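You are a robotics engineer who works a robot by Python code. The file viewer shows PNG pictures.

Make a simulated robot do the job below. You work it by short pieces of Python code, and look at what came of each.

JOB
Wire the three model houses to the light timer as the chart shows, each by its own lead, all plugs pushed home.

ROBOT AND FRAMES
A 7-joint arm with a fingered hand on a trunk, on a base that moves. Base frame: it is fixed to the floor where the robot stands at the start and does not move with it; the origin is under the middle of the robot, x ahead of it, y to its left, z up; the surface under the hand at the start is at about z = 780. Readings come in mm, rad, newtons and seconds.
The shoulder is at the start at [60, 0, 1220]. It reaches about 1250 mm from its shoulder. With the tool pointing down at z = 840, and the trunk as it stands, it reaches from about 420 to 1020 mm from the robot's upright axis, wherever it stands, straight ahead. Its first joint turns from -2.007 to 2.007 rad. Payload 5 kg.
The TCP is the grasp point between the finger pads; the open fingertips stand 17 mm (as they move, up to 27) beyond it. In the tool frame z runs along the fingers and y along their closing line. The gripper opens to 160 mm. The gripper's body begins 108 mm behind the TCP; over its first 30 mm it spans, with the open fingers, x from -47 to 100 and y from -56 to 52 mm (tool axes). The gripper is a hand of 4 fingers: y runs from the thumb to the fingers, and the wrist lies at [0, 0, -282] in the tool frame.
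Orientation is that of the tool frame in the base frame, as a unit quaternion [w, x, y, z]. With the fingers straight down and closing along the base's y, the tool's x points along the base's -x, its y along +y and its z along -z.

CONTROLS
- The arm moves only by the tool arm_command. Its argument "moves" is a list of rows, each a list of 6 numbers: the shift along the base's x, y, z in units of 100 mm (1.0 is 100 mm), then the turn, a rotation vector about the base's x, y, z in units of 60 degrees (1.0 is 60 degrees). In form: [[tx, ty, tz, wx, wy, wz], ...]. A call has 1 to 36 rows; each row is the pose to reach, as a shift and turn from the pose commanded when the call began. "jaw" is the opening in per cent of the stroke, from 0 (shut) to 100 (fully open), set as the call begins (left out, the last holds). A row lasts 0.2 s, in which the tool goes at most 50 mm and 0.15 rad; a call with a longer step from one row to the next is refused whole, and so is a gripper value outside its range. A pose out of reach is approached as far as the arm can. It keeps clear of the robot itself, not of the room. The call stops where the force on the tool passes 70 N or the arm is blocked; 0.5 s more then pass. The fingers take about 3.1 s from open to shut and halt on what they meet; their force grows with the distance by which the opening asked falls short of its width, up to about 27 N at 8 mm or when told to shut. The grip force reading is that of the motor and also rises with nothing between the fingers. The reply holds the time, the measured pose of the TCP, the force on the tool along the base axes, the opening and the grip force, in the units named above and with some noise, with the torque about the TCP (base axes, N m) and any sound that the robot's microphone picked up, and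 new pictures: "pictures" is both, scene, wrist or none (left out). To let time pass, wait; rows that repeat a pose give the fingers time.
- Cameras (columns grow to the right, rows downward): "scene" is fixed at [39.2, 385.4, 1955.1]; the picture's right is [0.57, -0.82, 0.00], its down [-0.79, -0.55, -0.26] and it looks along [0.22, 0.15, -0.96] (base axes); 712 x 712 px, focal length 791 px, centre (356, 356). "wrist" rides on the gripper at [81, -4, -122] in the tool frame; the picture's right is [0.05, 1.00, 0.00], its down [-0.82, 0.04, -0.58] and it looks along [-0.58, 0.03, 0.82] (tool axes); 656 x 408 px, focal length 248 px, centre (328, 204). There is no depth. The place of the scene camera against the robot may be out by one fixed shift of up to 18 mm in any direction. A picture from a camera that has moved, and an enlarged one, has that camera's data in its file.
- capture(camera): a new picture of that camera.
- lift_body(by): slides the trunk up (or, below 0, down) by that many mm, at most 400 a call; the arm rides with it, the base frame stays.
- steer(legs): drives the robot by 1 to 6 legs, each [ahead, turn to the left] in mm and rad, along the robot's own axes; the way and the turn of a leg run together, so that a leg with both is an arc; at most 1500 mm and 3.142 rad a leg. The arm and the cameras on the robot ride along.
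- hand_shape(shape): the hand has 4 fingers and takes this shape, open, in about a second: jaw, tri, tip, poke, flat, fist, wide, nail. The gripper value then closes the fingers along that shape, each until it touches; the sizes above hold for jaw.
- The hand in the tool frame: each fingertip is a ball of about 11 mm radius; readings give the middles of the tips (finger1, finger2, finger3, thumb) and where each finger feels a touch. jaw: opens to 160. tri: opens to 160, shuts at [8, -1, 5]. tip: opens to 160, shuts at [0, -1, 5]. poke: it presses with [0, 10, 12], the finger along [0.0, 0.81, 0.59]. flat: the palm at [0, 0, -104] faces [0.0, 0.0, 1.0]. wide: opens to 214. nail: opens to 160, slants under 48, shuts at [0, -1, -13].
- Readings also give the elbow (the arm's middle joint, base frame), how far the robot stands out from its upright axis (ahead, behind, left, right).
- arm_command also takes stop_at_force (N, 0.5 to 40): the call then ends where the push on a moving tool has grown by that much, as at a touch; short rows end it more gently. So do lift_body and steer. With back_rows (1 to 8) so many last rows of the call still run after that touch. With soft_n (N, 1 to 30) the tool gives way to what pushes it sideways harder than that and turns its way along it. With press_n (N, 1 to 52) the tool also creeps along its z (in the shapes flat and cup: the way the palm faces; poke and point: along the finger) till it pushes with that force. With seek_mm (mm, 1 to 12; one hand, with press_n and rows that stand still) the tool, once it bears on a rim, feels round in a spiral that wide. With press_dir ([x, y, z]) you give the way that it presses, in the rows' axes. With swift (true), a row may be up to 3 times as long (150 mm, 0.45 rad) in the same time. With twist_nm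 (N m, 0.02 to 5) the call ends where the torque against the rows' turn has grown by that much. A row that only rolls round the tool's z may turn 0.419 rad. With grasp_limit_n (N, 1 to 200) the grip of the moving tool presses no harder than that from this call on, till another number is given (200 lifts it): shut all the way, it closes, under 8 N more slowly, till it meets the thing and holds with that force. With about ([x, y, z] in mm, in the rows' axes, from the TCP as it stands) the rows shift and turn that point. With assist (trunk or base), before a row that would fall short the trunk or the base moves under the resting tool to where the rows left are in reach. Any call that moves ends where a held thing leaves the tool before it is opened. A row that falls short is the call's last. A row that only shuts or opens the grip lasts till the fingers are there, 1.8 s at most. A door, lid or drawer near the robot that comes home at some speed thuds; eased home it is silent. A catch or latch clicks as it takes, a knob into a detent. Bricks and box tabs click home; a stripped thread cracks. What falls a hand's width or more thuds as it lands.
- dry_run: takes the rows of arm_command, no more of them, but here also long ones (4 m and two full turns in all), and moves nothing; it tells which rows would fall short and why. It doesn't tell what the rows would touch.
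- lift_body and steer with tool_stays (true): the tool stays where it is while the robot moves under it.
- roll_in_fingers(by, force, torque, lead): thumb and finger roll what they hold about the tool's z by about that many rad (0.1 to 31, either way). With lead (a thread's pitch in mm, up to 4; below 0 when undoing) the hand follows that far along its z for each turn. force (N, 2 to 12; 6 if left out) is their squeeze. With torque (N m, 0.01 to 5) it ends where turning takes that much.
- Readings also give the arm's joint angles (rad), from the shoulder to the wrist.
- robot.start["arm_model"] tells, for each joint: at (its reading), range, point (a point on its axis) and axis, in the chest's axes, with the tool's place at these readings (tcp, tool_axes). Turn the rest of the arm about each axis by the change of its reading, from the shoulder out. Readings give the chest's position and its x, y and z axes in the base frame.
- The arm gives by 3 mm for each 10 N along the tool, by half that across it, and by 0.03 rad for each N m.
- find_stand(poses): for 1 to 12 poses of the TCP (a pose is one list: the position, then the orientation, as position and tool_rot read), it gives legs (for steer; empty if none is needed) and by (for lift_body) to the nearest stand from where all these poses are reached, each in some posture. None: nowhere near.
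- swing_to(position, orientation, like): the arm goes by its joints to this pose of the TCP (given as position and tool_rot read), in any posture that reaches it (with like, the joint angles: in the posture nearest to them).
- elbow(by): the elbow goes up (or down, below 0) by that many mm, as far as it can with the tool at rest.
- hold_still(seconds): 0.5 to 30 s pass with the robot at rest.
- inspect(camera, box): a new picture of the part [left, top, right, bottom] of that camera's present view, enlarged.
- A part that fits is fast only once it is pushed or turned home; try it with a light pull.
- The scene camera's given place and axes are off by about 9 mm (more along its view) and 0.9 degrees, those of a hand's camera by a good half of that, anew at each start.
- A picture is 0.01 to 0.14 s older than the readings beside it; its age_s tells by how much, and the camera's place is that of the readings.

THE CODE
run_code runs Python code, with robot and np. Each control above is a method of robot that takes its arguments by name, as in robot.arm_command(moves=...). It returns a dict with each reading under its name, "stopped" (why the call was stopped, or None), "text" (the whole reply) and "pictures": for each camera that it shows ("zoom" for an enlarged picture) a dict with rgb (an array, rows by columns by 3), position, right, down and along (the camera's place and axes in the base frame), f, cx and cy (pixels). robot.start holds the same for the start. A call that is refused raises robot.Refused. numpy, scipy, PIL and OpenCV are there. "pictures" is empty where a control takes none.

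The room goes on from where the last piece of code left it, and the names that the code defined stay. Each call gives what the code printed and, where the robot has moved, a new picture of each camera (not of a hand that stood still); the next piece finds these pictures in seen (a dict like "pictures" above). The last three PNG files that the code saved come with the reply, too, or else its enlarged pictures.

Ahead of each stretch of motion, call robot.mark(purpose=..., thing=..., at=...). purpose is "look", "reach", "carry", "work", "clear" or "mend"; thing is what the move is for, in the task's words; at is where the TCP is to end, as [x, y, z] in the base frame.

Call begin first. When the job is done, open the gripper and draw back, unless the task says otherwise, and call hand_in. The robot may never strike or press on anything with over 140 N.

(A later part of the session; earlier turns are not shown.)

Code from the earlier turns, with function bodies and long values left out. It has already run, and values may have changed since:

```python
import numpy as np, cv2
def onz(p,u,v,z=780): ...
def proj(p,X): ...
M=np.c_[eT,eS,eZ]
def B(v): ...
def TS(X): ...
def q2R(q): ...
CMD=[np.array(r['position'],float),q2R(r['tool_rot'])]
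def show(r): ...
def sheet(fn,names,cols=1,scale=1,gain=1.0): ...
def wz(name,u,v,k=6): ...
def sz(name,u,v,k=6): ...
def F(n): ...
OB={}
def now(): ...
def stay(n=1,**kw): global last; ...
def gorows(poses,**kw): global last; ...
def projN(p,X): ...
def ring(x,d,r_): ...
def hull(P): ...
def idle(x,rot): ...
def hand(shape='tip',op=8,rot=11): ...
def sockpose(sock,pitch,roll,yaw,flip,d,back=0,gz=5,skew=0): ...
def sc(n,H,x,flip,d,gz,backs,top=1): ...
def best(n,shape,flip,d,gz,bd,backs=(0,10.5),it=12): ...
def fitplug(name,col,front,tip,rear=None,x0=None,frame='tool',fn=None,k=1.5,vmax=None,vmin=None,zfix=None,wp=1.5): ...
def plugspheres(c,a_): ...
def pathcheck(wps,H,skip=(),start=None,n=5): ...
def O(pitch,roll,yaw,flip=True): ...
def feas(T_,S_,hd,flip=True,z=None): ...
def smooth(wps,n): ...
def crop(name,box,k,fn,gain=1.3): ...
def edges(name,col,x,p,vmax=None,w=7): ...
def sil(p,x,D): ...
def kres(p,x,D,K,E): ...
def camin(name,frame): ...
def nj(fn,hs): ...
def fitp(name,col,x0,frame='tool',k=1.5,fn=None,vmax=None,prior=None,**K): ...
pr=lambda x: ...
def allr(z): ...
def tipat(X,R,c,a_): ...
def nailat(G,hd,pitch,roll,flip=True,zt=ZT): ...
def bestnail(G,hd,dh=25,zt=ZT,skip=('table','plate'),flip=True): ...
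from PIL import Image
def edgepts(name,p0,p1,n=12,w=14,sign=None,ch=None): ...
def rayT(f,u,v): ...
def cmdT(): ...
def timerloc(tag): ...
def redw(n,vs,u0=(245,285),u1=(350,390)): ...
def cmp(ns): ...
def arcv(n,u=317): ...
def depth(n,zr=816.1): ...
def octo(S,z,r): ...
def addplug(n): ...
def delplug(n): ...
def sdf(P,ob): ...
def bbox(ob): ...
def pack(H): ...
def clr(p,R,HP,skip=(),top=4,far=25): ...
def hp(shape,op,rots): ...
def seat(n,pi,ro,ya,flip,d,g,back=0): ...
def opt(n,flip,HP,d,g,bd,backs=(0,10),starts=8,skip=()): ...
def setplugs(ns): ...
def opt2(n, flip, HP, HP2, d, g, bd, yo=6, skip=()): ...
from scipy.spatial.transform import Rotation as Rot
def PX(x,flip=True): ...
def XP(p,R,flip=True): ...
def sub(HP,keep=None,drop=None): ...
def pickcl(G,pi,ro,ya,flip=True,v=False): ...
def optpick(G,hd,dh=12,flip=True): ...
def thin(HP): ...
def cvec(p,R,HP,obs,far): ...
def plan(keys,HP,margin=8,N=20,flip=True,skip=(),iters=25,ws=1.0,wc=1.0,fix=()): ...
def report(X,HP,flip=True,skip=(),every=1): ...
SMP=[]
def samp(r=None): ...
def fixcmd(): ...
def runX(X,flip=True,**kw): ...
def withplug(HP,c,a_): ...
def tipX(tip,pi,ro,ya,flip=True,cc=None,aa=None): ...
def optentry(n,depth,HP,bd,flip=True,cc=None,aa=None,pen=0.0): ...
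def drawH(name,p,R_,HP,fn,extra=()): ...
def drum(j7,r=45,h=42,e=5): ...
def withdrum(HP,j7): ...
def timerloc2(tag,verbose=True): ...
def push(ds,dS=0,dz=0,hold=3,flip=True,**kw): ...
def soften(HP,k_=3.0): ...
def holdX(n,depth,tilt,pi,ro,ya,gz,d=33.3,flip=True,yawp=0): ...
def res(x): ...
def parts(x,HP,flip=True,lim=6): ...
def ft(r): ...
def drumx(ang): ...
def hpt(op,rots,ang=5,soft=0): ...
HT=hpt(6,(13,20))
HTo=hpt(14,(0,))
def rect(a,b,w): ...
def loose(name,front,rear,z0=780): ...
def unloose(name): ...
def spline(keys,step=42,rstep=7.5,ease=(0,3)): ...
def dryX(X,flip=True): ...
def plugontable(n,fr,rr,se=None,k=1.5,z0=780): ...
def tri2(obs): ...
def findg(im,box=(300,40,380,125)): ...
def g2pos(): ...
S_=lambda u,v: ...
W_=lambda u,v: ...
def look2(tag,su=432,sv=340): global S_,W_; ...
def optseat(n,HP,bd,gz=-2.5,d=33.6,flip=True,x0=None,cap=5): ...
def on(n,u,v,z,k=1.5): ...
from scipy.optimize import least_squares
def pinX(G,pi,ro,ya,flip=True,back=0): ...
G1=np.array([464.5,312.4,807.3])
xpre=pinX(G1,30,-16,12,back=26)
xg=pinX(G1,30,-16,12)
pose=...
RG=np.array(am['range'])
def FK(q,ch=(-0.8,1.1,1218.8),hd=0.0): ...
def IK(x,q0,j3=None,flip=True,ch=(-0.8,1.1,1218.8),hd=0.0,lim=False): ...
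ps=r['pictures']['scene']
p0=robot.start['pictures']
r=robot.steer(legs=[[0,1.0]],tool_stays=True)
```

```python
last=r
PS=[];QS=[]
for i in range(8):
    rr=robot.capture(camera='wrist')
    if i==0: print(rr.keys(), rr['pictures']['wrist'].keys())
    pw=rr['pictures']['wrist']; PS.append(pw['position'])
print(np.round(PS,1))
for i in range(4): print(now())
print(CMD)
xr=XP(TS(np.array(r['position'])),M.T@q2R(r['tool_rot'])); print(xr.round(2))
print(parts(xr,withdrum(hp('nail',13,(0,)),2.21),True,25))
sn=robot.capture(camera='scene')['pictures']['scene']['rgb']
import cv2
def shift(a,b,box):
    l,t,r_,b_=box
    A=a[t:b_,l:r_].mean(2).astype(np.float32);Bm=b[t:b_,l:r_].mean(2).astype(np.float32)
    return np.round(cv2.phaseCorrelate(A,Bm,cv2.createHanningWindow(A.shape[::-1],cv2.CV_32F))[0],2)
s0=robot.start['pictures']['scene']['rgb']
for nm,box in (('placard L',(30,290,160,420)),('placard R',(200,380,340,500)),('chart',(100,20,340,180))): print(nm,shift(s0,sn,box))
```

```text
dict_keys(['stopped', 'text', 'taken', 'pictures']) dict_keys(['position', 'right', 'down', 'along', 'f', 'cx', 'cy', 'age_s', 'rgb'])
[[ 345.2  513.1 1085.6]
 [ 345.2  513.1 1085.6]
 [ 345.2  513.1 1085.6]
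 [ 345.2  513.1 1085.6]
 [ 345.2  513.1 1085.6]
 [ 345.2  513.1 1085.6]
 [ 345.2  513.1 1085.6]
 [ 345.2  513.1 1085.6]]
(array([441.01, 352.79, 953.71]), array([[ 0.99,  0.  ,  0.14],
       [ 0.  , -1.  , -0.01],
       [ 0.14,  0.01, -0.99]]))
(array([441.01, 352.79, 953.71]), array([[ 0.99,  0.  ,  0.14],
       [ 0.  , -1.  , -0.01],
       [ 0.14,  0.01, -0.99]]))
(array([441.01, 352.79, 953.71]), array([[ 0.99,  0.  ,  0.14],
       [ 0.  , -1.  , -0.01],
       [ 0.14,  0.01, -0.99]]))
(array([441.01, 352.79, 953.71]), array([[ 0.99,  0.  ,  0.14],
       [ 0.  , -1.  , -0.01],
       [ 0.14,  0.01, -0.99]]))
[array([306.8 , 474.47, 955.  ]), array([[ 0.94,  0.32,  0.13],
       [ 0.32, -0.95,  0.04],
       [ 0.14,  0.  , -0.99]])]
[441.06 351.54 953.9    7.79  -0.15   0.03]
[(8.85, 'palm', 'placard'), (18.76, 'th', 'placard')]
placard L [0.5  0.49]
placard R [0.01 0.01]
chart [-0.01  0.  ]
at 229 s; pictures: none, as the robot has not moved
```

```python
xc=np.array([441.2,352.3,954.5,7.9,-0.1,0.0])
p_,R_=PX(xc); CMD[0]=B(p_); CMD[1]=M@R_
print(XP(cmdT(),M.T@CMD[1]))
try: SMP.clear()
except Exception as e: print(e)
for n,pts_ in (('u0z',((438,685-408),(430,802-408))),('u1z',((1177-656,632-408),(1159-656,752-408)))):
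    print(n,[on(n,u,v,811.2,1).round(1) for u,v in pts_])
CHs=(-0.1,-0.7,1220.7);HD=1.038
qn=np.array(r['joint angles']);p,R,pts,axs=FK(qn,CHs,HD);print(XP(TS(p),M.T@R).round(1),TS(pts[3]).round(0),TS(pts[5]).round(0))
# forearm direction along the way
def fdir(x,j3=-0.2):
    q,e=IK(x,qn,j3,ch=CHs,hd=HD); a=M.T@FK(q,CHs,HD)[3][4]
    return q.round(2),np.degrees(np.arctan2(a[0],-a[2])).round(1),np.degrees(np.arcsin(a[1])).round(1)
for x in ([441,352,954,8,0,0],[455,330,900,8,0,0],[455,325,870,8,0,0],[452,320,850,8,0,0]):
    print(x,fdir(np.array(x,float)),fdir(np.array(x,float),0.2),fdir(np.array(x,float),-0.6))
qB,e=IK(xg,np.array([-0.3,0.87,0,2.3,1.19,-0.59,1.07]),0,ch=CHs,hd=HD);print(qB.round(2),e)
for mid in ([452,325,885,12,6,3],[452,325,885,15,10,3],[452,325,885,20,-9,6],[455,325,875,10,12,0]):
    X1=spline([xc,mid,xpre],step=11,ease=(2,3)); print(mid,len(X1)); dryX(list(X1)+[xg])
```

```text
[441.2 352.3 954.5   7.9  -0.1  -0. ]
u0z [array([518.6, 315.5, 811.2]), array([492.2, 316. , 811.2])]
u1z [array([518.3, 314.9, 811.2]), array([492.4, 315.9, 811.2])]
[440.5 350.6 954.2   7.8  -0.2   0.1] [ 213.  249. 1643.] [ 402.  352. 1233.]
[441, 352, 954, 8, 0, 0] (array([-0.23,  0.48, -0.2 ,  2.29, -0.  ,  0.27,  2.3 ]), np.float64(19.7), np.float64(10.3)) (array([ 0.13,  0.48,  0.2 ,  2.29, -0.61,  0.33,  2.87]), np.float64(13.2), np.float64(18.0)) (array([-0.57,  0.55, -0.6 ,  2.29,  0.67,  0.34,  1.68]), np.float64(27.3), np.float64(2.0))
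[455, 330, 900, 8, 0, 0] (array([-0.17,  0.59, -0.2 ,  2.3 ,  0.15,  0.15,  2.11]), np.float64(15.5), np.float64(4.5)) (array([ 0.18,  0.59,  0.2 ,  2.3 , -0.94,  0.24,  3.14]), np.float64(8.1), np.float64(14.0)) (array([-0.52,  0.68, -0.6 ,  2.3 ,  1.1 ,  0.31,  1.23]), np.float64(24.6), np.float64(-5.7))
[455, 325, 870, 8, 0, 0] (array([-0.16,  0.66, -0.2 ,  2.3 ,  0.37,  0.09,  1.89]), np.float64(13.1), np.float64(1.7)) (array([ 0.19,  0.66,  0.2 ,  2.3 , -1.2 ,  0.22,  3.38]), np.float64(4.9), np.float64(12.3)) (array([-0.51,  0.76, -0.6 ,  2.3 ,  1.34,  0.31,  1.01]), np.float64(23.3), np.float64(-9.4))
[452, 320, 850, 8, 0, 0] (array([-0.16,  0.7 , -0.2 ,  2.3 ,  0.77,  0.06,  1.49]), np.float64(11.3), np.float64(-0.3)) (array([ 0.2 ,  0.7 ,  0.2 ,  2.3 , -1.41,  0.21,  3.59]), np.float64(2.6), np.float64(11.0)) (array([-0.51,  0.81, -0.6 ,  2.3 ,  1.5 ,  0.32,  0.86]), np.float64(22.2), np.float64(-11.9))
[-0.19  0.87  0.    2.37  0.99 -0.64  1.2 ] 3.277495271597632e-07
[452, 325, 885, 12, 6, 3] 15
every row is in reach
fingertips at the last pose, as now bent (base frame): [[397.0, 371.0, 871.0], [324.0, 440.0, 825.0], [359.0, 338.0, 840.0], [303.0, 470.0, 816.0]]
[452, 325, 885, 15, 10, 3] 15
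every row is in reach
fingertips at the last pose, as now bent (base frame): [[397.0, 371.0, 871.0], [324.0, 440.0, 825.0], [359.0, 338.0, 840.0], [303.0, 470.0, 816.0]]
[452, 325, 885, 20, -9, 6] 15
every row is in reach
fingertips at the last pose, as now bent (base frame): [[397.0, 371.0, 871.0], [324.0, 440.0, 825.0], [359.0, 338.0, 840.0], [303.0, 470.0, 816.0]]
[455, 325, 875, 10, 12, 0] 16
every row is in reach
fingertips at the last pose, as now bent (base frame): [[397.0, 371.0, 871.0], [324.0, 440.0, 825.0], [359.0, 338.0, 840.0], [303.0, 470.0, 816.0]]
at 229 s; pictures: scene, wrist
```

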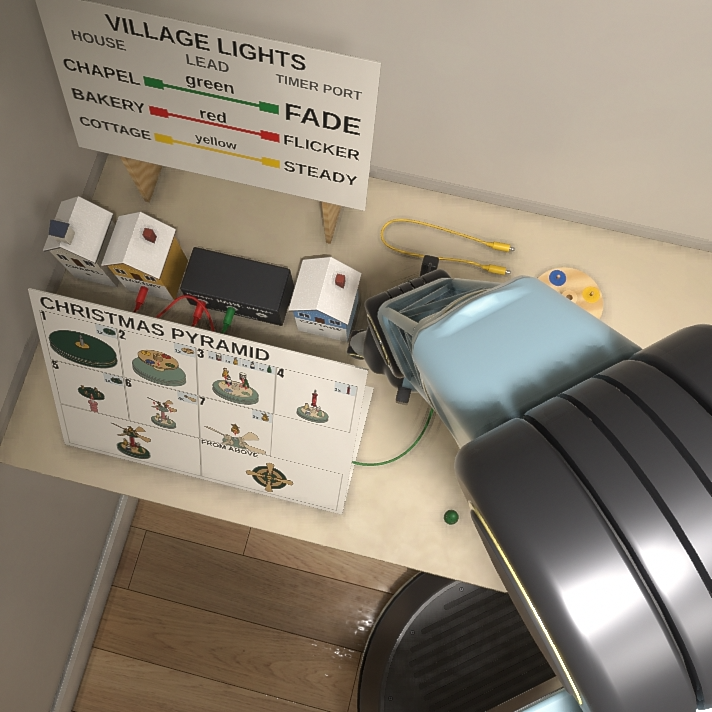

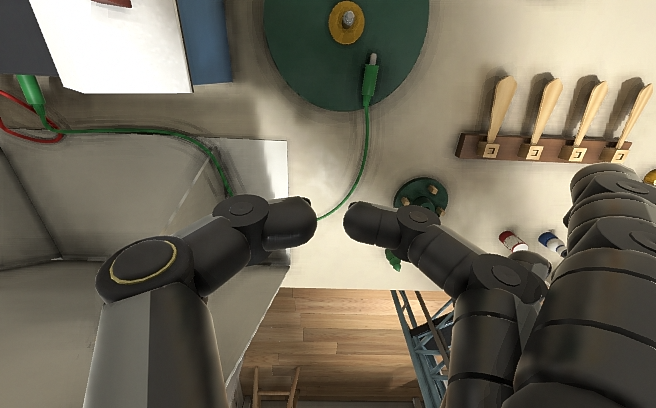

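```python
for op in (160,100,50): print(op,parts(xc,hpt(op,(0,)),True,25))
def simik(X,q0,flip=True,nsub=8,lam=2.0,k3=0.02,ch=None,hd=None):
    ch=ch or CHs; hd=HD if hd is None else hd
    q=q0.copy();out=[];prev=XP(TS(FK(q,ch,hd)[0]),M.T@FK(q,ch,hd)[1],flip)
    for x in X:
        for k in range(1,nsub+1):
            xx=prev+(np.array(x)-prev)*k/nsub
            pT,RT=PX(xx,flip);pb=B(pT);Rb=M@RT
            for it in range(3):
                p,R,pts,axs=FK(q,ch,hd)
                J=np.vstack([np.cross(axs,p-pts).T,300*axs.T]);e=np.r_[pb-p,300*Rot.from_matrix(Rb@R.T).as_rotvec()]
                W=np.ones(7);W[(q>RG[:,1]-0.1)|(q<RG[:,0]+0.1)]=0.05
                Jp=(W[:,None]*J.T)@np.linalg.inv((J*W)@J.T+lam**2*np.eye(6))
                n=np.zeros(7);n[2]=-k3*q[2]/3
                q=np.clip(q+Jp@e+(np.eye(7)-Jp@J)@n,RG[:,0],RG[:,1])
        prev=np.array(x);out.append(q.copy())
    return np.array(out)
for mid in ([455,325,885,12,6,3],[455,325,885,14,3,3],[455,325,885,15,10,3],[452,325,885,20,-9,6],[455,325,875,10,12,0]):
    X1=spline([xc,mid,xpre],step=11,ease=(2,3)); Q=simik(X1,qn)
    print(mid); print(Q[[3,5,6,7,8,9,11,-1]].round(2))
```

```text
160 [(9.37, 'palm', 'placard'), (18.84, 'th', 'placard')]
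100 [(9.37, 'palm', 'placard'), (18.86, 'th', 'placard')]
50 [(9.37, 'palm', 'placard'), (18.83, 'th', 'placard')]
[455, 325, 885, 12, 6, 3]
[[-0.08  0.52 -0.1   2.33  0.1   0.13  2.13]
 [ 0.02  0.56 -0.02  2.36  0.09  0.03  2.1 ]
 [ 0.04  0.58 -0.01  2.37  0.09 -0.02  2.09]
 [ 0.02  0.6  -0.03  2.38  0.08 -0.06  2.08]
 [-0.05  0.63 -0.09  2.38  0.1  -0.11  2.08]
 [-0.17  0.66 -0.19  2.39  0.14 -0.16  2.06]
 [-0.53  0.8  -0.43  2.4   0.3  -0.24  2.01]
 [-0.76  0.94 -0.56  2.4   0.46 -0.28  1.95]]
[455, 325, 885, 14, 3, 3]
[[-0.15  0.52 -0.16  2.33  0.08  0.13  2.17]
 [-0.1   0.56 -0.13  2.35  0.07  0.04  2.16]
 [-0.11  0.58 -0.13  2.36  0.07 -0.01  2.15]
 [-0.13  0.61 -0.16  2.37  0.07 -0.05  2.15]
 [-0.2   0.64 -0.21  2.38  0.08 -0.1   2.14]
 [-0.3   0.68 -0.29  2.39  0.12 -0.14  2.13]
 [-0.58  0.81 -0.48  2.4   0.24 -0.22  2.09]
 [-0.79  0.96 -0.59  2.4   0.38 -0.27  2.04]]
[455, 325, 885, 15, 10, 3]
[[-0.03  0.51 -0.05  2.36  0.11  0.06  2.12]
 [ 0.1   0.56  0.05  2.4   0.08 -0.08  2.09]
 [ 0.12  0.58  0.06  2.41  0.07 -0.14  2.09]
 [ 0.1   0.6   0.04  2.43  0.06 -0.2   2.08]
 [ 0.03  0.63 -0.02  2.43  0.09 -0.25  2.06]
 [-0.1   0.66 -0.12  2.43  0.16 -0.28  2.02]
 [-0.47  0.79 -0.37  2.42  0.39 -0.31  1.91]
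 [-0.71  0.92 -0.51  2.4   0.59 -0.31  1.8 ]]
[452, 325, 885, 20, -9, 6]
[[-0.4   0.56 -0.37  2.32 -0.01  0.17  2.31]
 [-0.5   0.63 -0.45  2.34 -0.04  0.09  2.35]
 [-0.55  0.67 -0.49  2.34 -0.04  0.05  2.36]
 [-0.6   0.71 -0.53  2.35 -0.04  0.01  2.37]
 [-0.66  0.76 -0.57  2.36 -0.03 -0.04  2.38]
 [-0.71  0.81 -0.61  2.37 -0.01 -0.09  2.38]
 [-0.8   0.92 -0.65  2.39  0.04 -0.18  2.37]
 [-0.86  1.   -0.67  2.4   0.11 -0.25  2.34]]
[455, 325, 875, 10, 12, 0]
[[ 0.03  0.52 -0.    2.34  0.14  0.11  2.09]
 [ 0.2   0.57  0.14  2.37  0.14 -0.    2.05]
 [ 0.26  0.59  0.18  2.38  0.12 -0.05  2.03]
 [ 0.28  0.62  0.19  2.38  0.1  -0.1   2.03]
 [ 0.25  0.64  0.16  2.39  0.1  -0.15  2.02]
 [ 0.14  0.66  0.07  2.4   0.14 -0.19  2.01]
 [-0.27  0.73 -0.23  2.4   0.33 -0.26  1.92]
 [-0.7   0.91 -0.5   2.4   0.61 -0.32  1.77]]
at 229 s; pictures: none, as the robot has not moved
```

```python
X1=spline([xc,[455,325,885,14,4,3],xpre],step=10.5,ease=(2,3)); print(len(X1))
worst=99
for i,x in enumerate(X1):
    op=min(160,max(20,160-52*0.2*(i-0.5)))
    pr=parts(np.array(x),hpt(op,(0,)),True,14)
    if pr: print(i,np.round(x,0),round(op),pr); worst=min(worst,pr[0][0])
if worst>6:
    robot.mark(purpose='reach',thing='free plug of the green lead',at=[float(v) for v in B(xg[:3])])
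    r=robot.hand_shape(shape='tip'); print(r['fingertips'],r['opening'])
    r=runX(X1,jaw=12.5); print(r['text'])
    wz('v1',328,171,3); sheet('a.png',['v1'],1,2,1.3)
```

```text
15
0 [442. 351. 951.   8.   0.   0.] 160 [(6.52, 'palm', 'placard')]
1 [444. 348. 945.   8.   1.   0.] 155 [(1.06, 'palm', 'placard')]
2 [446. 344. 936.   9.   2.   0.] 144 [(3.43, 'palm', 'placard')]
3 [448. 341. 927.  10.   3.   1.] 134 [(9.41, 'palm', 'placard')]
at 229 s; pictures: none, as the robot has not moved
```

```python
X1=spline([xc,[453,334,942,9,1,0],[458,322,885,14,4,3],xpre],step=11,ease=(2,3)); print(len(X1))
worst=99
for i,x in enumerate(X1):
    op=min(160,max(20,160-52*0.2*(i-0.5)))
    pr=parts(np.array(x),hpt(op,(0,)),True,16)
    if pr: print(i,np.round(x,0),round(op),pr); worst=min(worst,pr[0][0])
print(simik(X1,qn)[[4,6,8,10,-1]].round(2))
if worst>8:
    robot.mark(purpose='reach',thing='free plug of the green lead',at=[float(v) for v in B(xg[:3])])
    r=robot.hand_shape(shape='tip'); print(r['fingertips'],r['opening'])
    r=runX(X1,jaw=12.5); print(r['text'])
    wz('v1',328,171,3); sheet('a.png',['v1'],1,2,1.3)
```

```text
16
0 [443. 350. 953.   8.   0.  -0.] 160 [(7.62, 'palm', 'placard')]
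1 [446. 344. 950.   8.   0.  -0.] 155 [(4.88, 'palm', 'placard')]
2 [451. 337. 945.   9.   1.  -0.] 144 [(8.19, 'palm', 'placard')]
3 [455. 331. 937.   9.   1.   0.] 134 [(15.47, 'palm', 'placard')]
[[-0.13  0.52 -0.17  2.34  0.06  0.13  2.17]
 [-0.08  0.56 -0.12  2.36  0.05  0.02  2.15]
 [-0.1   0.61 -0.14  2.38  0.05 -0.08  2.15]
 [-0.25  0.67 -0.25  2.39  0.1  -0.17  2.13]
 [-0.78  0.95 -0.58  2.4   0.41 -0.28  2.01]]
at 229 s; pictures: none, as the robot has not moved
```

```python
X1=spline([xc,[450,335,955,8.5,1,0],[457,324,925,10.5,2.5,1],[457,321,885,15,4,3],xpre],step=11.5,ease=(2,3)); print(len(X1))
worst=99
for i,x in enumerate(X1):
    op=min(160,max(20,160-52*0.2*(i-0.5)))
    pr=parts(np.array(x),hpt(op,(0,)),True,16)
    if pr: print(i,np.round(x,0),round(op),pr); worst=min(worst,pr[0][0])
print(simik(X1,qn)[[4,6,8,10,-1]].round(2))
if worst>8:
    robot.mark(purpose='reach',thing='free plug of the green lead',at=[float(v) for v in B(xg[:3])])
    r=robot.hand_shape(shape='tip'); print(r['fingertips'],r['opening'])
    r=runX(X1,jaw=12.5); print(r['text'])
    wz('v1',328,171,3); sheet('a.png',['v1'],1,2,1.3)
```

```text
16
0 [443. 349. 955.   8.   0.  -0.] 160 [(9.75, 'palm', 'placard')]
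1 [446. 343. 956.   8.   1.  -0.] 155 [(11.47, 'palm', 'placard')]
2 [451. 333. 954.   9.   1.   0.] 144 [(15.72, 'palm', 'placard')]
[[-0.14  0.51 -0.18  2.34  0.06  0.15  2.17]
 [-0.1   0.55 -0.15  2.36  0.05  0.04  2.16]
 [-0.11  0.6  -0.14  2.39  0.05 -0.08  2.15]
 [-0.25  0.67 -0.25  2.41  0.11 -0.19  2.13]
 [-0.78  0.95 -0.58  2.4   0.41 -0.28  2.  ]]
[[29.3, 124.4, -14.6], [0.5, 87.6, 6.7], [-30.7, 122.7, -12.5], [-0.1, -86.9, 6.1]] 158.9
Traceback (most recent call last):
  File "code106", line 3, in runX
    return gorows([PX(x,flip) for x in X],**kw)
  File "code35", line 9, in gorows
    show(r); return r
    ~~~~^^^
  File "code8", line 37, in show
    p,R=pose(r)
        ~~~~^^^
  File "code190", line 14, in pose
    p,R=PX(np.array(x,float),flip)
           ~~~~~~~~^^^^^^^^^
TypeError: float() argument must be a string or a real number, not 'dict'
at 234 s; pictures: scene, wrist
```

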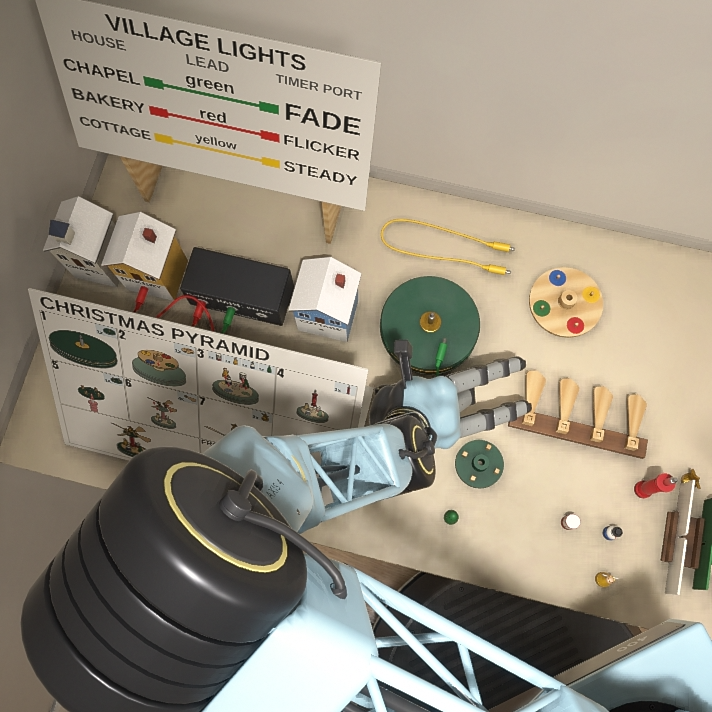

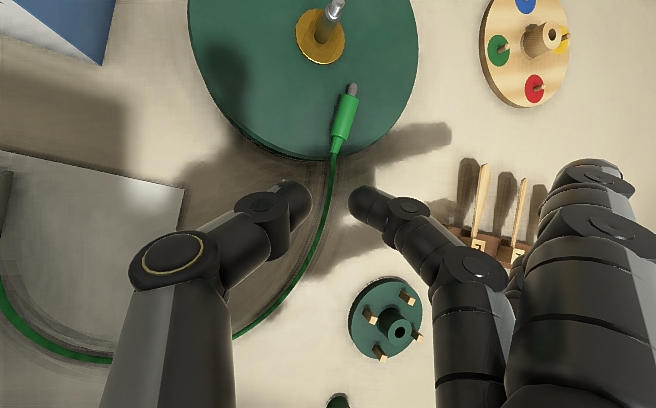

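```python
pose7=pose
def pose(r): return np.array(r['position'],float),q2R(r['tool_rot'])
import types,dis
def gl(co):
    s_=set(i.argval for i in dis.get_instructions(co) if i.opname=='LOAD_GLOBAL')
    for c_ in co.co_consts:
        if isinstance(c_,types.CodeType): s_|=gl(c_)
    return s_
mine='f on rim P s HTf x nm gt pinX HT20 G ya ro x0 G1 xpre xg X1 i op am k pose pin ch ps r AT RG PT AX TC TA FK qn p R pts axs IK dz ch_ j3 q e CH hd sh p0 z PS QS rr pw xr sn shift s0 box xc p_ R_ n pts_ CHs HD fdir qB mid simik Q worst pr u v m last'.split()
for nm_,fn_ in list(globals().items()):
    if isinstance(fn_,types.FunctionType) and fn_.__code__.co_filename.startswith('code'):
        try: num=int(fn_.__code__.co_filename[4:])
        except: continue
        if num<184:
            cl=gl(fn_.__code__)&set(mine)
            if cl-{'last'}: print(nm_,num,cl)
print(last['text']); print(XP(cmdT(),M.T@CMD[1]).round(2),xpre.round(2))
```

```text
show 8 {'pose'}
f_ 151 {'gt'}
time: 233.7
position: [307.7, 453.2, 832.1]
tool_rot: [0.057, 0.908, 0.305, 0.282]
wrist_force: [0.3, -0.6, 0.3]
torque: [0.03, 0.06, 0.05]
opening: 20.5
finger_force: 0.1
shape: tip
fingertips: [[29.8, 120.9, -11.1], [-0.5, 21.1, 6.4], [-30.7, 125.4, -15.3], [-0.6, -23.2, 4.2]]
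joint angles: [-0.728, 0.923, -0.527, 2.402, 0.541, -0.302, 1.848]
elbow: [-28.3, 466.5, 1493.8]
joints allow a turn about the tool's z of: [2.793, -5.061]
trunk travel left (down, up): [-576.0, 414.0]
robot x, y, heading: [-1.8, 1.3, 1.039]
stands out: [593.0, 310.0, 375.0, 350.0]
chest position: [0.4, -0.9, 1220.2]
chest axes: [[0.5089, 0.8608, -0.0001], [-0.8608, 0.5089, 0.0005], [0.0005, -0.0001, 1.0]]
[448.   315.48 833.38  30.   -16.    12.  ] [448.   315.48 833.38  30.   -16.    12.  ]
at 234 s; pictures: none, as the robot has not moved
```

```python
samp(last)
wz('v1',333,175,4); sheet('a.png',['v1'],1,2,1.5)
print(now())
def pj(n,X,k=1): return (np.array(proj(F(n),B(np.array(X,float))))*k).round(0)
for X in ((518.3,315.3,811.2),(492.4,316.2,811.2),(482.3,316.8,811.2),G1): print(X,pj('v1',X,2))
pn,Rn=now()
for t in ((-0.5,21.1,6.4),(-0.6,-23.2,4.2)): print(pn+Rn@np.array(t),pj('v1',pn+Rn@np.array(t),2))
```

```text
n 2 last [ 0.9 -0.5 -0.4 -0.1  0.1  0.1] [ 0.3 -0.7 -1.3 -0.   0.2  0. ] mean [ 0.61 -0.6  -0.84 -0.06  0.15  0.05]
(array([448.92, 314.97, 832.98]), array([[ 0.82,  0.2 ,  0.54],
       [ 0.32, -0.94, -0.13],
       [ 0.48,  0.28, -0.83]]))
(518.3, 315.3, 811.2) [ 760. -196.]
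(492.4, 316.2, 811.2) [672. 116.]
(482.3, 316.8, 811.2) [635. 237.]
[464.5 312.4 807.3] [618. 465.]
[456.2  294.15 833.25] [924. 642.]
[446.02 336.03 822.77] [319. 636.]
at 234 s; pictures: a.png
```

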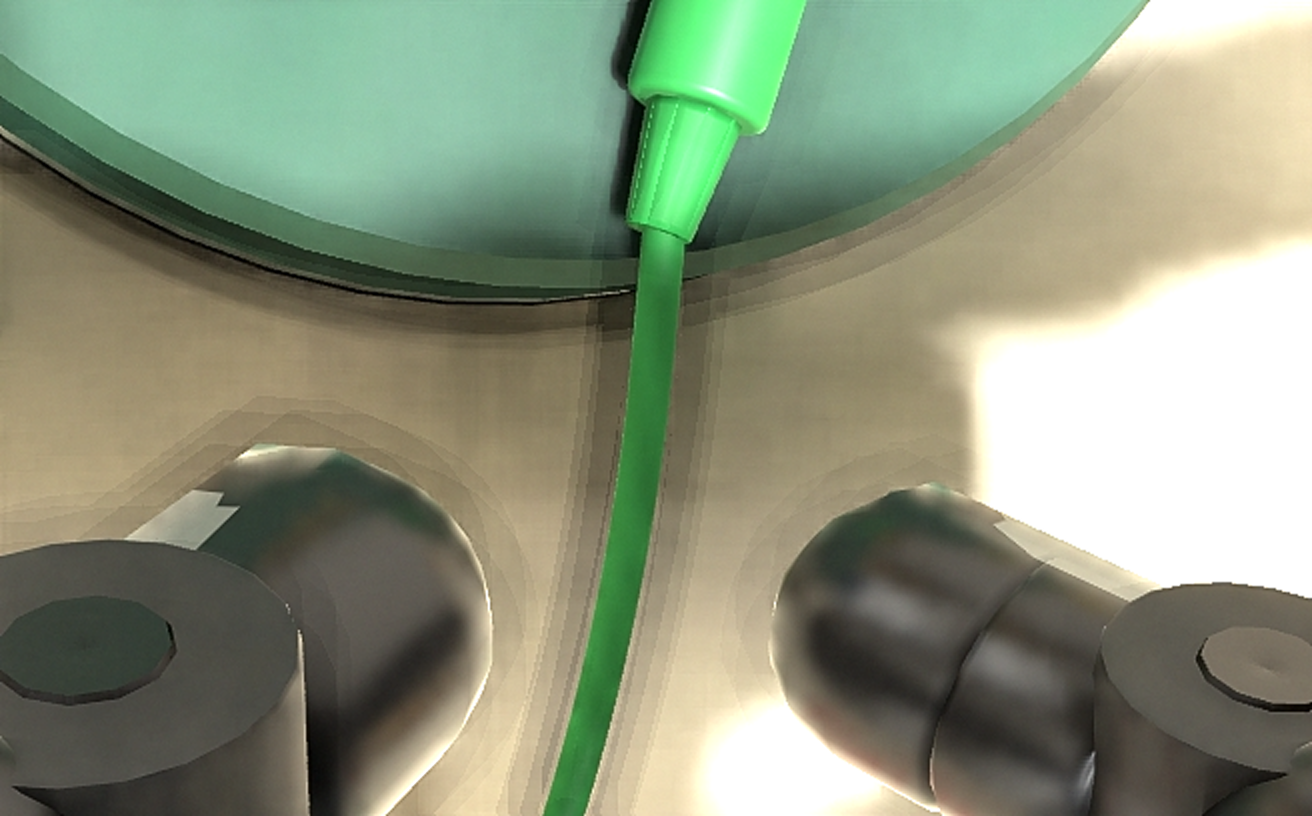

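```python
print([on('v1',u,v,805,2).round(1) for u,v in ((200,185),(350,240),(500,260),(700,250),(900,190))])
print([on('v1',u,v,z,2).round(1) for u,v,z in ((697,108,811.2),(662,232,811.2),(641,465,806.5))])
G1=np.array([463.8,310.9,807.0]); xg=pinX(G1,30,-16,12)
x0=XP(cmdT(),M.T@CMD[1])
r=runX([x0+(xg-x0)*k for k in (0.3,0.6,0.85,1.0)],jaw=12.5,stop_at_force=4); ft(r)
wz('v2',333,190,4); sheet('a.png',['v2'],1,2,1.3)
print(now()[0],XP(cmdT(),M.T@CMD[1]).round(2))
```

```text
[array([477.3, 350.3, 805. ]), array([476.4, 338. , 805. ]), array([478.3, 325.7, 805. ]), array([483.9, 309.2, 805. ]), array([494.1, 292.7, 805. ])]
[array([493.7, 314.3, 811.2]), array([483.3, 314.7, 811.2]), array([465. , 310.1, 806.5])]
t 235.4 TS [321.7 452.  811. ] F [-0.19  0.07 -0.2 ] tq [-0.02, 0.02, 0.02] open 20.2 ff 0.0 stop None
    {'fingertips': [[30.0, 118.8, -10.5], [-0.5, 21.1, 6.4], [-30.7, 125.4, -15.3], [-0.6, -23.2, 4.2]], 'joint angles': [-0.667, 0.967, -0.492, 2.374, 0.52, -0.339, 1.855], 'elbow': [-6.4, 484.3, 1473.0], "joints allow a turn about the tool's z of": [2.793, -4.538]}
Traceback (most recent call last):
  File "code204", line 5, in <module>
    r=runX([x0+(xg-x0)*k for k in (0.3,0.6,0.85,1.0)],jaw=12.5,stop_at_force=4); ft(r)
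                                                                                 ~~^^^
  File "code144", line 5, in ft
    Fm=M.T@np.array(r['mean force']); tq=M.T@np.array(r['torque']); print('F',Fm.round(2),'tq',tq.round(3),'heard',r.get('heard'),'ff',r['finger_force'],'touch',r.get('touch'))
                    ~^^^^^^^^^^^^^^
KeyError: 'mean force'
at 235 s; pictures: scene, wrist
```

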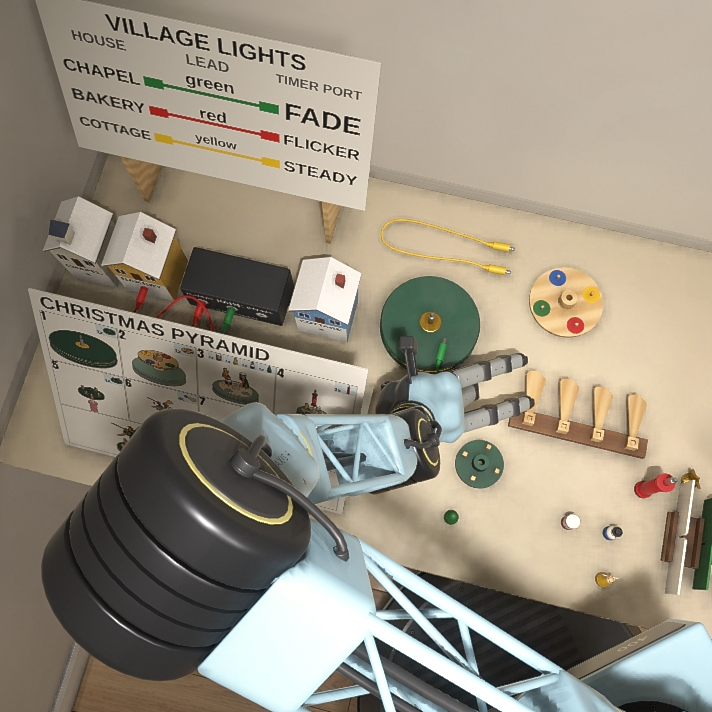

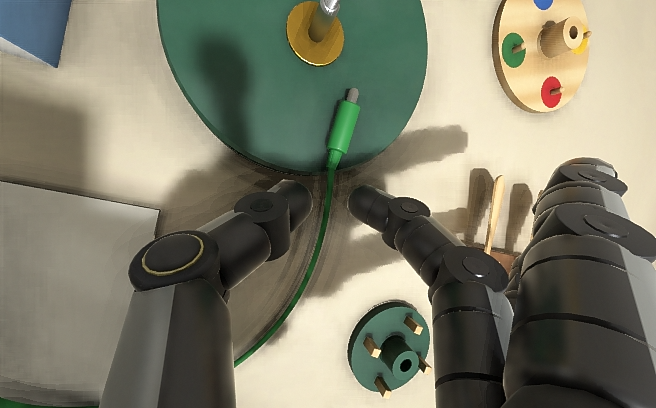

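```python
def pose(r): return TS(np.array(r['position'],float)),M.T@q2R(r['tool_rot'])
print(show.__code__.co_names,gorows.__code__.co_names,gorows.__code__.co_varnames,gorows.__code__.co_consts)
print(XP(cmdT(),M.T@CMD[1]).round(2),xg.round(2)); show(last)
wz('v2',333,190,4); sheet('a.png',['v2'],1,2,1.3)
print(now()[0])
```

```text
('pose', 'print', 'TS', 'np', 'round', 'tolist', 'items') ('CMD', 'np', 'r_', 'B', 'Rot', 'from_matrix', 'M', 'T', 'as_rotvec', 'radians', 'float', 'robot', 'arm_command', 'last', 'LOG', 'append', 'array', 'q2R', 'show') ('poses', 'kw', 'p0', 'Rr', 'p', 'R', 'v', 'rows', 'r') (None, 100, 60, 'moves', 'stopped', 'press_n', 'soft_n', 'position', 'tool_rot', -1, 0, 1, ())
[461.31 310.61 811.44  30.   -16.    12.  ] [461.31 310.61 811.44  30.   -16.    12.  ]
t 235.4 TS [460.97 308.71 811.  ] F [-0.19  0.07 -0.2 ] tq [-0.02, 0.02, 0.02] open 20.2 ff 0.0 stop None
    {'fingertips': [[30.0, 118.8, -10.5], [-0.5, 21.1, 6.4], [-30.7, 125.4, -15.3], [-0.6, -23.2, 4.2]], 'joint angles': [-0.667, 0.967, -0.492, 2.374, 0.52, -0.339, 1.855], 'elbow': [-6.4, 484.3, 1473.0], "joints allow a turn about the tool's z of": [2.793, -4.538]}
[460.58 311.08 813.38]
at 235 s; pictures: a.png
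```

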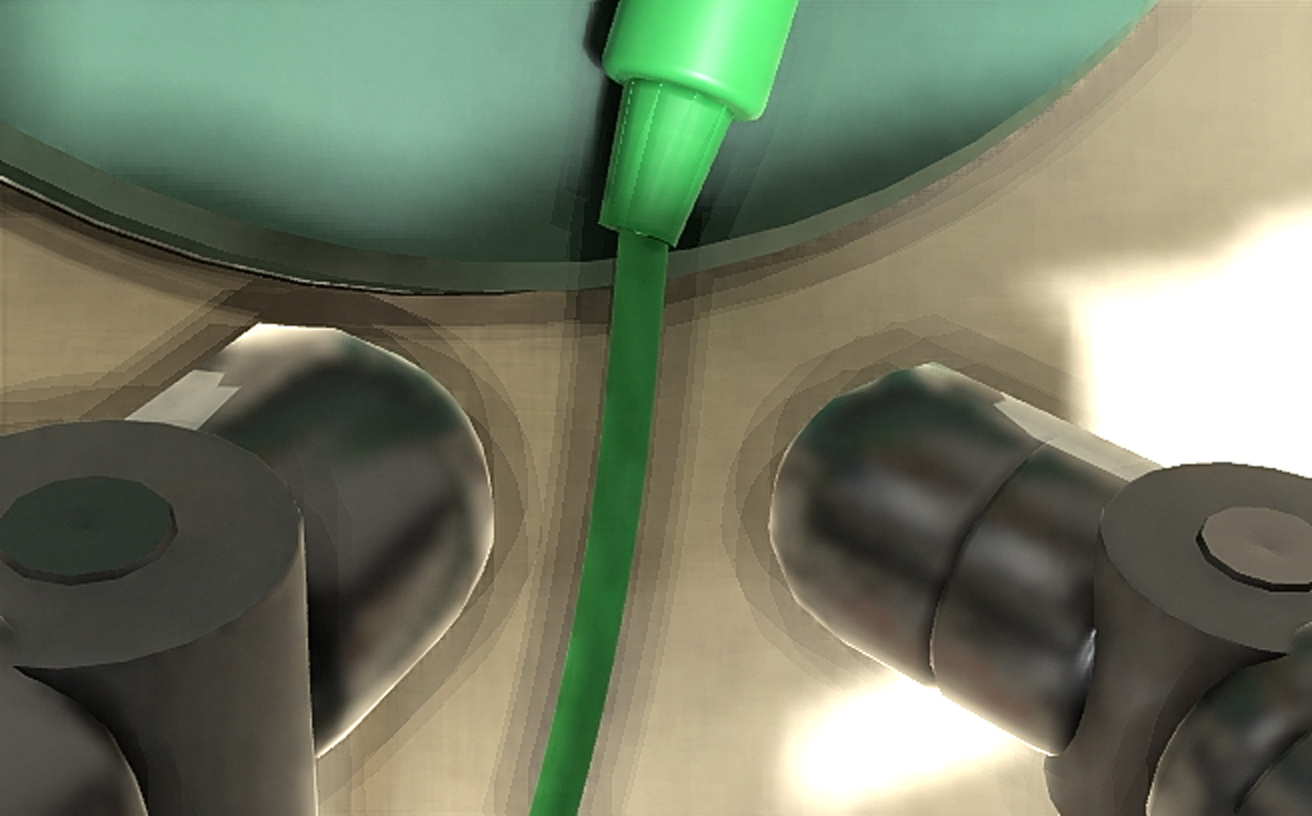

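```python
robot.mark(purpose='work',thing='green lead: draw its plug over the rim of the base',at=[float(v) for v in B(pinX((452.8,300,809.5),30,-18,17)[:3])])
r=stay(3,jaw=0,grasp_limit_n=5); print(r.get('touch'))
wz('v3',333,190,4)
if r['opening']>1.0:
    xp=pinX((452.8,300,809.5),30,-18,17)
    r=runX([xg+(xp-xg)*k for k in (0.15,0.4,0.65,0.88,1.0)],stop_at_force=5)
wz('v4',333,170,3); sheet('a.png',['v3','v4'],1,1.5,1.3)
```

```text
t 237.3 TS [461.1  308.76 811.  ] F [-0.32  1.41 -0.7 ] tq [-0.05, 0.01, -0.02] open 0.0 ff 5.2 stop None
    {'mean force': [0.07, -0.24, -0.16], 'fingertips': [[30.5, 114.2, -6.5], [-0.4, 9.8, 6.5], [-29.6, 113.1, -4.6], [0.0, -12.0, 5.6]], 'joint angles': [-0.667, 0.967, -0.49, 2.374, 0.52, -0.339, 1.855], 'elbow': [-6.4, 484.3, 1473.0], "joints allow a turn about the tool's z of": [2.793, -4.538]}
None
at 237 s; pictures: scene, wrist, a.png
```

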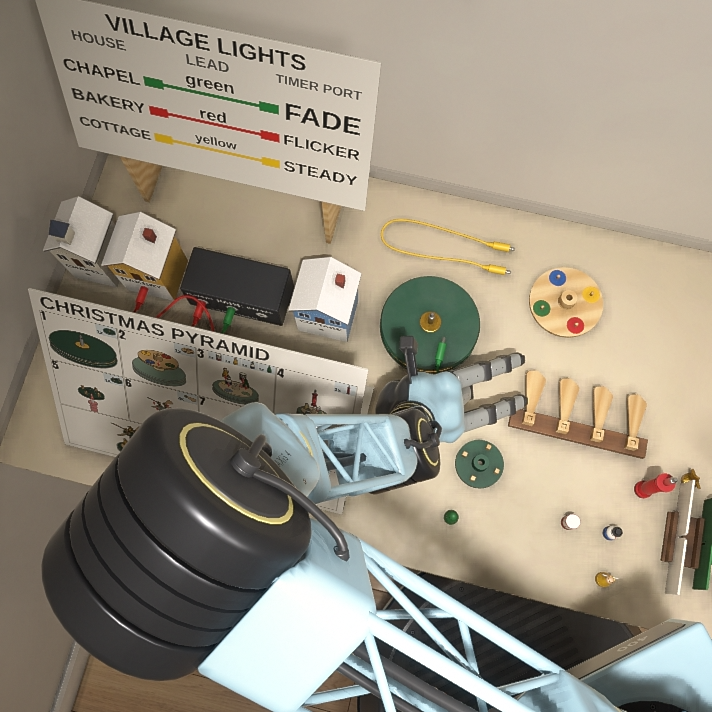

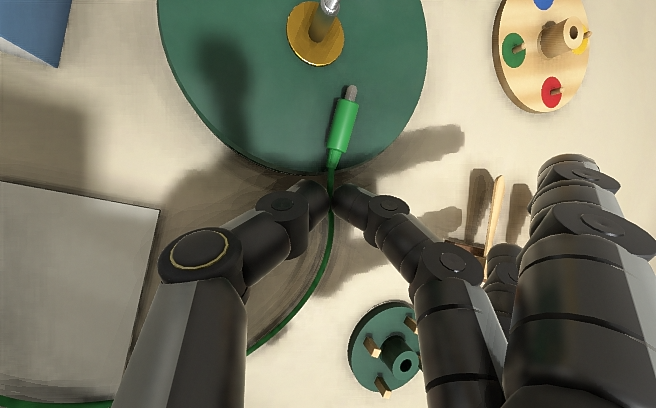

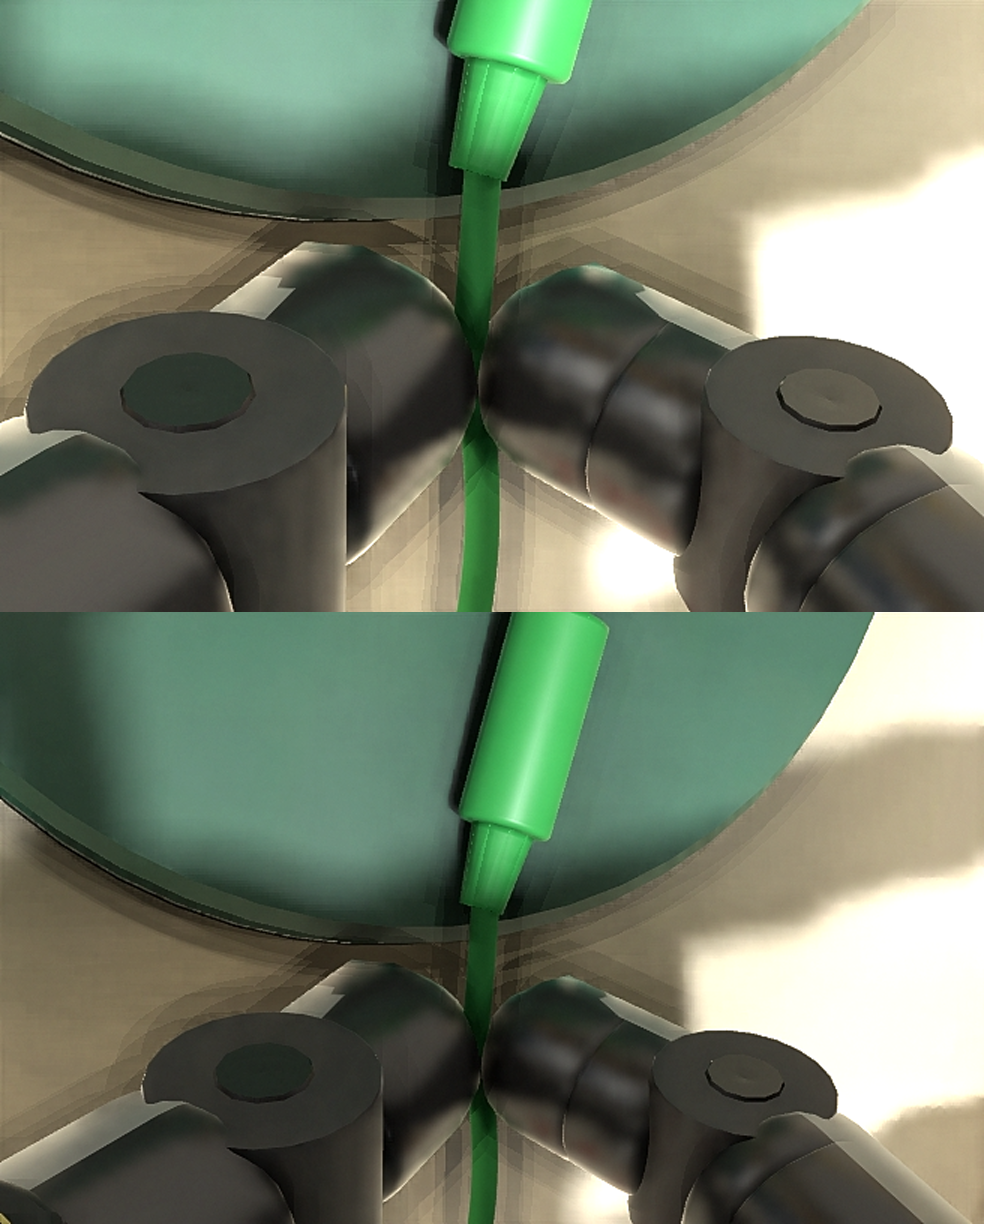

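```python
xp=pinX((452.8,300,809.5),30,-18,17)
r=runX([xg+(xp-xg)*k for k in (0.15,0.4,0.65,0.88,1.0)],stop_at_force=5)
wz('v4',333,160,3); sheet('a.png',['v4'],1,2,1.2)
```

```text
t 238.9 TS [450.32 298.09 812.5 ] F [0.04 0.09 0.7 ] tq [0.0, 0.0, -0.03] open 0.0 ff 5.1 stop None
    {'fingertips': [[29.8, 104.7, 0.3], [-0.4, 9.8, 6.5], [-30.2, 100.5, 1.3], [0.0, -12.0, 5.6]], 'joint angles': [-0.679, 0.976, -0.492, 2.419, 0.445, -0.405, 1.861], 'elbow': [-12.4, 485.8, 1469.7], "joints allow a turn about the tool's z of": [2.793, -4.189]}
at 239 s; pictures: scene, wrist, a.png
```

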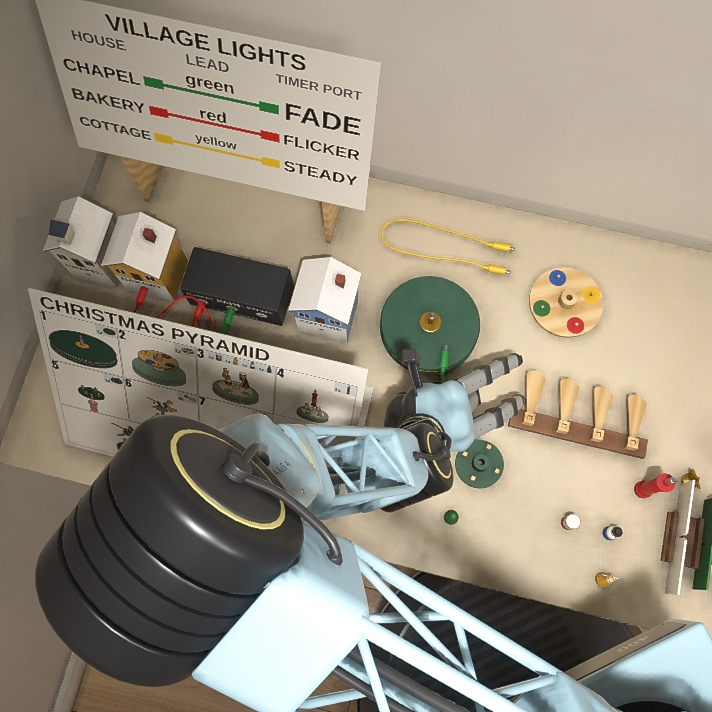

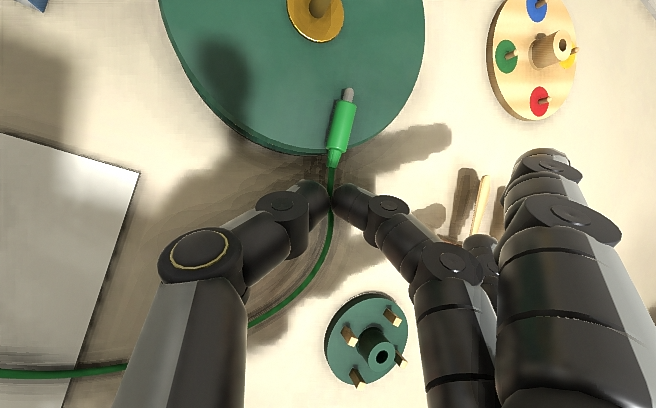

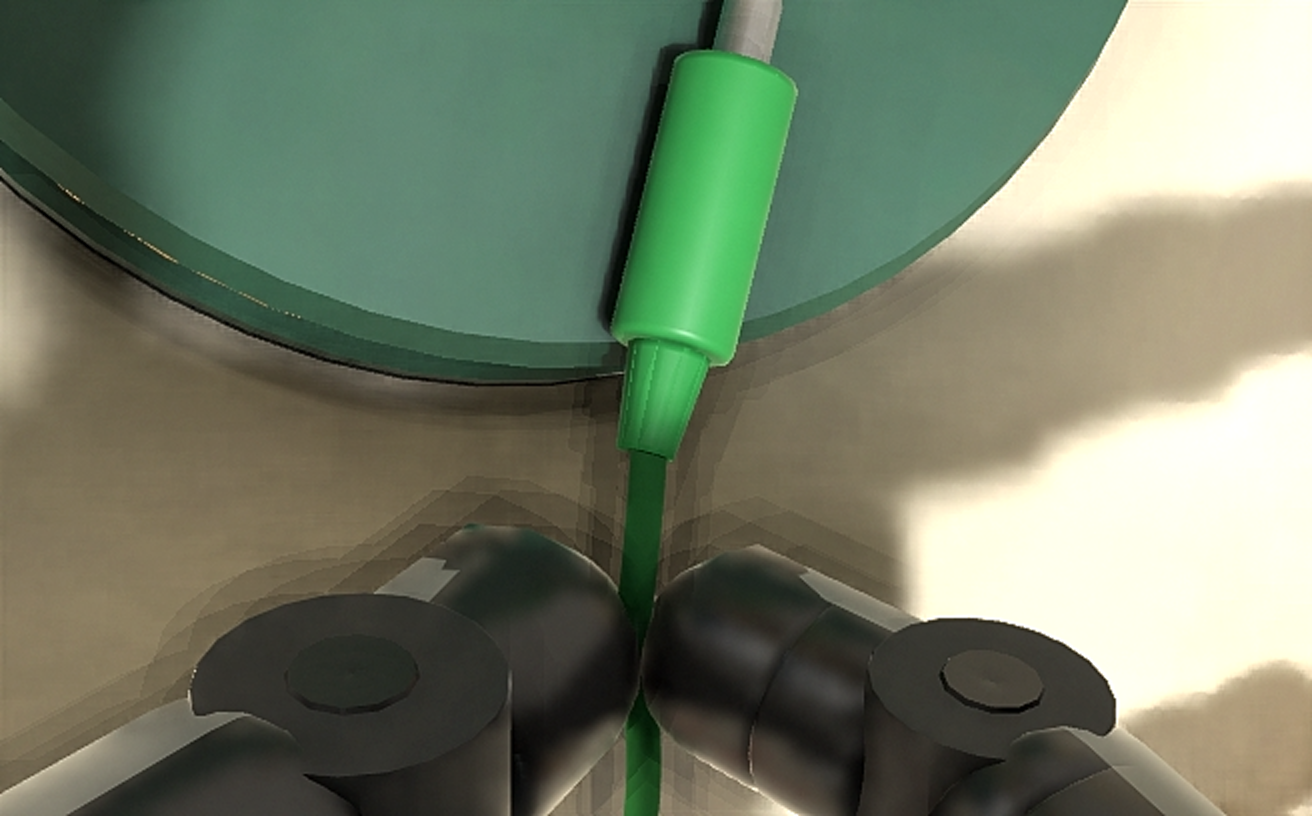

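```python
def meas(n,fr,rr,rimpts,k=2,z=811.2):
    a=on(n,*fr,z,k);b=on(n,*rr,z,k); u_=(a-b)/np.linalg.norm(a-b)
    Pm=np.array([on(n,u,v,805,k) for u,v in rimpts])
    s_=least_squares(lambda x:np.hypot(Pm[:,0]-x[0],Pm[:,1]-x[1])-75.2,[549,340]); cen=s_.x
    ds=np.arange(0,50,0.1); rr_=np.hypot(*(((b+u_*26)[None,:2]-ds[:,None]*u_[None,:2])-cen).T)
    print('front',a.round(1),'rear',b.round(1),'len',np.linalg.norm(a-b).round(1),'hd',np.degrees(np.arctan2(u_[1],u_[0])).round(1),'cen',cen.round(1),s_.fun.round(1),'d_rim',ds[np.argmax(rr_>75.2)].round(1),'pinch',(b-7.5*u_).round(1))
    return a,b,u_,cen
a,b,u_,cen=meas('v4',(737,76),(672,346),((60,150),(200,262),(350,335),(540,368),(800,322),(950,235),(1050,130),(1125,5)))
print(now()[0],cmdT())
print([on('v4',u,v,805,2).round(1) for u,v in ((350,307),(540,342),(350,335),(540,368))])
```

```text
front [508.8 309.  811.2] rear [482.8 306.7 811.2] len 26.1 hd 5.1 cen [549.4 341.3] [-1.9 -0.1  0.9  1.   0.4  0.1 -0.4 -1. ] d_rim 26.2 pinch [475.3 306.1 811.2]
[450.19 299.33 814.34] [450.3  299.64 813.93]
[array([476. , 335.4, 805. ]), array([479.6, 317.5, 805. ]), array([473.6, 334.6, 805. ]), array([477.3, 316.7, 805. ])]
at 239 s; pictures: none, as the robot has not moved
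```

```python
print(OB['disc'][3][12])
OB['disc']=(2,780.0,804.0,[(549.6+75.3*np.cos(t),341.5+75.3*np.sin(t)) for t in np.linspace(0,2*np.pi,49)[:-1]])
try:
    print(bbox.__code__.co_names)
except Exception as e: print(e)
xp2=pinX((446.0,308.7,809.8),30,-16,29)
for k in (0.33,0.66,1): 
    x=xp+(xp2-xp)*k; print(x.round(1),parts(x,HT,True,14))
for ro in (-4,-8,-12):
    x=pinX((467.1,319.2,811.2),32,ro,15); print(x.round(1),parts(x,HT,True,14),parts(x,HTo,True,14))
dryX([xp2,pinX((467.1,319.2,811.2),32,-8,15)])
```

```text
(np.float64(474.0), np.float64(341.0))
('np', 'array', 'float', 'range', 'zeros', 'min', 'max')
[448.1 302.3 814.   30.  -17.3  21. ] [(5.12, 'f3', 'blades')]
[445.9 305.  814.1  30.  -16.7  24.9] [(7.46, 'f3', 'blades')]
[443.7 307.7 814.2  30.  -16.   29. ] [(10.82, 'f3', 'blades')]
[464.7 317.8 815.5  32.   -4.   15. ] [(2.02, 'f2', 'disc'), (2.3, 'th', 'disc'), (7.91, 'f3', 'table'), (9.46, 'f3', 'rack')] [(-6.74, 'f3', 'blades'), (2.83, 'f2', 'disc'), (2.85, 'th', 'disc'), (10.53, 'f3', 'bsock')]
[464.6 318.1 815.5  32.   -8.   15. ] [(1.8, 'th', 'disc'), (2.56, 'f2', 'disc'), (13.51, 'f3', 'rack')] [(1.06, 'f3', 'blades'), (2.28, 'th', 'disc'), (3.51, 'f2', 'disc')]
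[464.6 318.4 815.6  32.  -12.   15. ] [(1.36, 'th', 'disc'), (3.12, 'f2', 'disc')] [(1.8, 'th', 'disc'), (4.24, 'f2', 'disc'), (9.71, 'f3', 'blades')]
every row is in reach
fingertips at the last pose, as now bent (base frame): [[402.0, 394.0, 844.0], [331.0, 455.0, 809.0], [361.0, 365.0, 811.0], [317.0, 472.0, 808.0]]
at 239 s; pictures: scene, wrist
```

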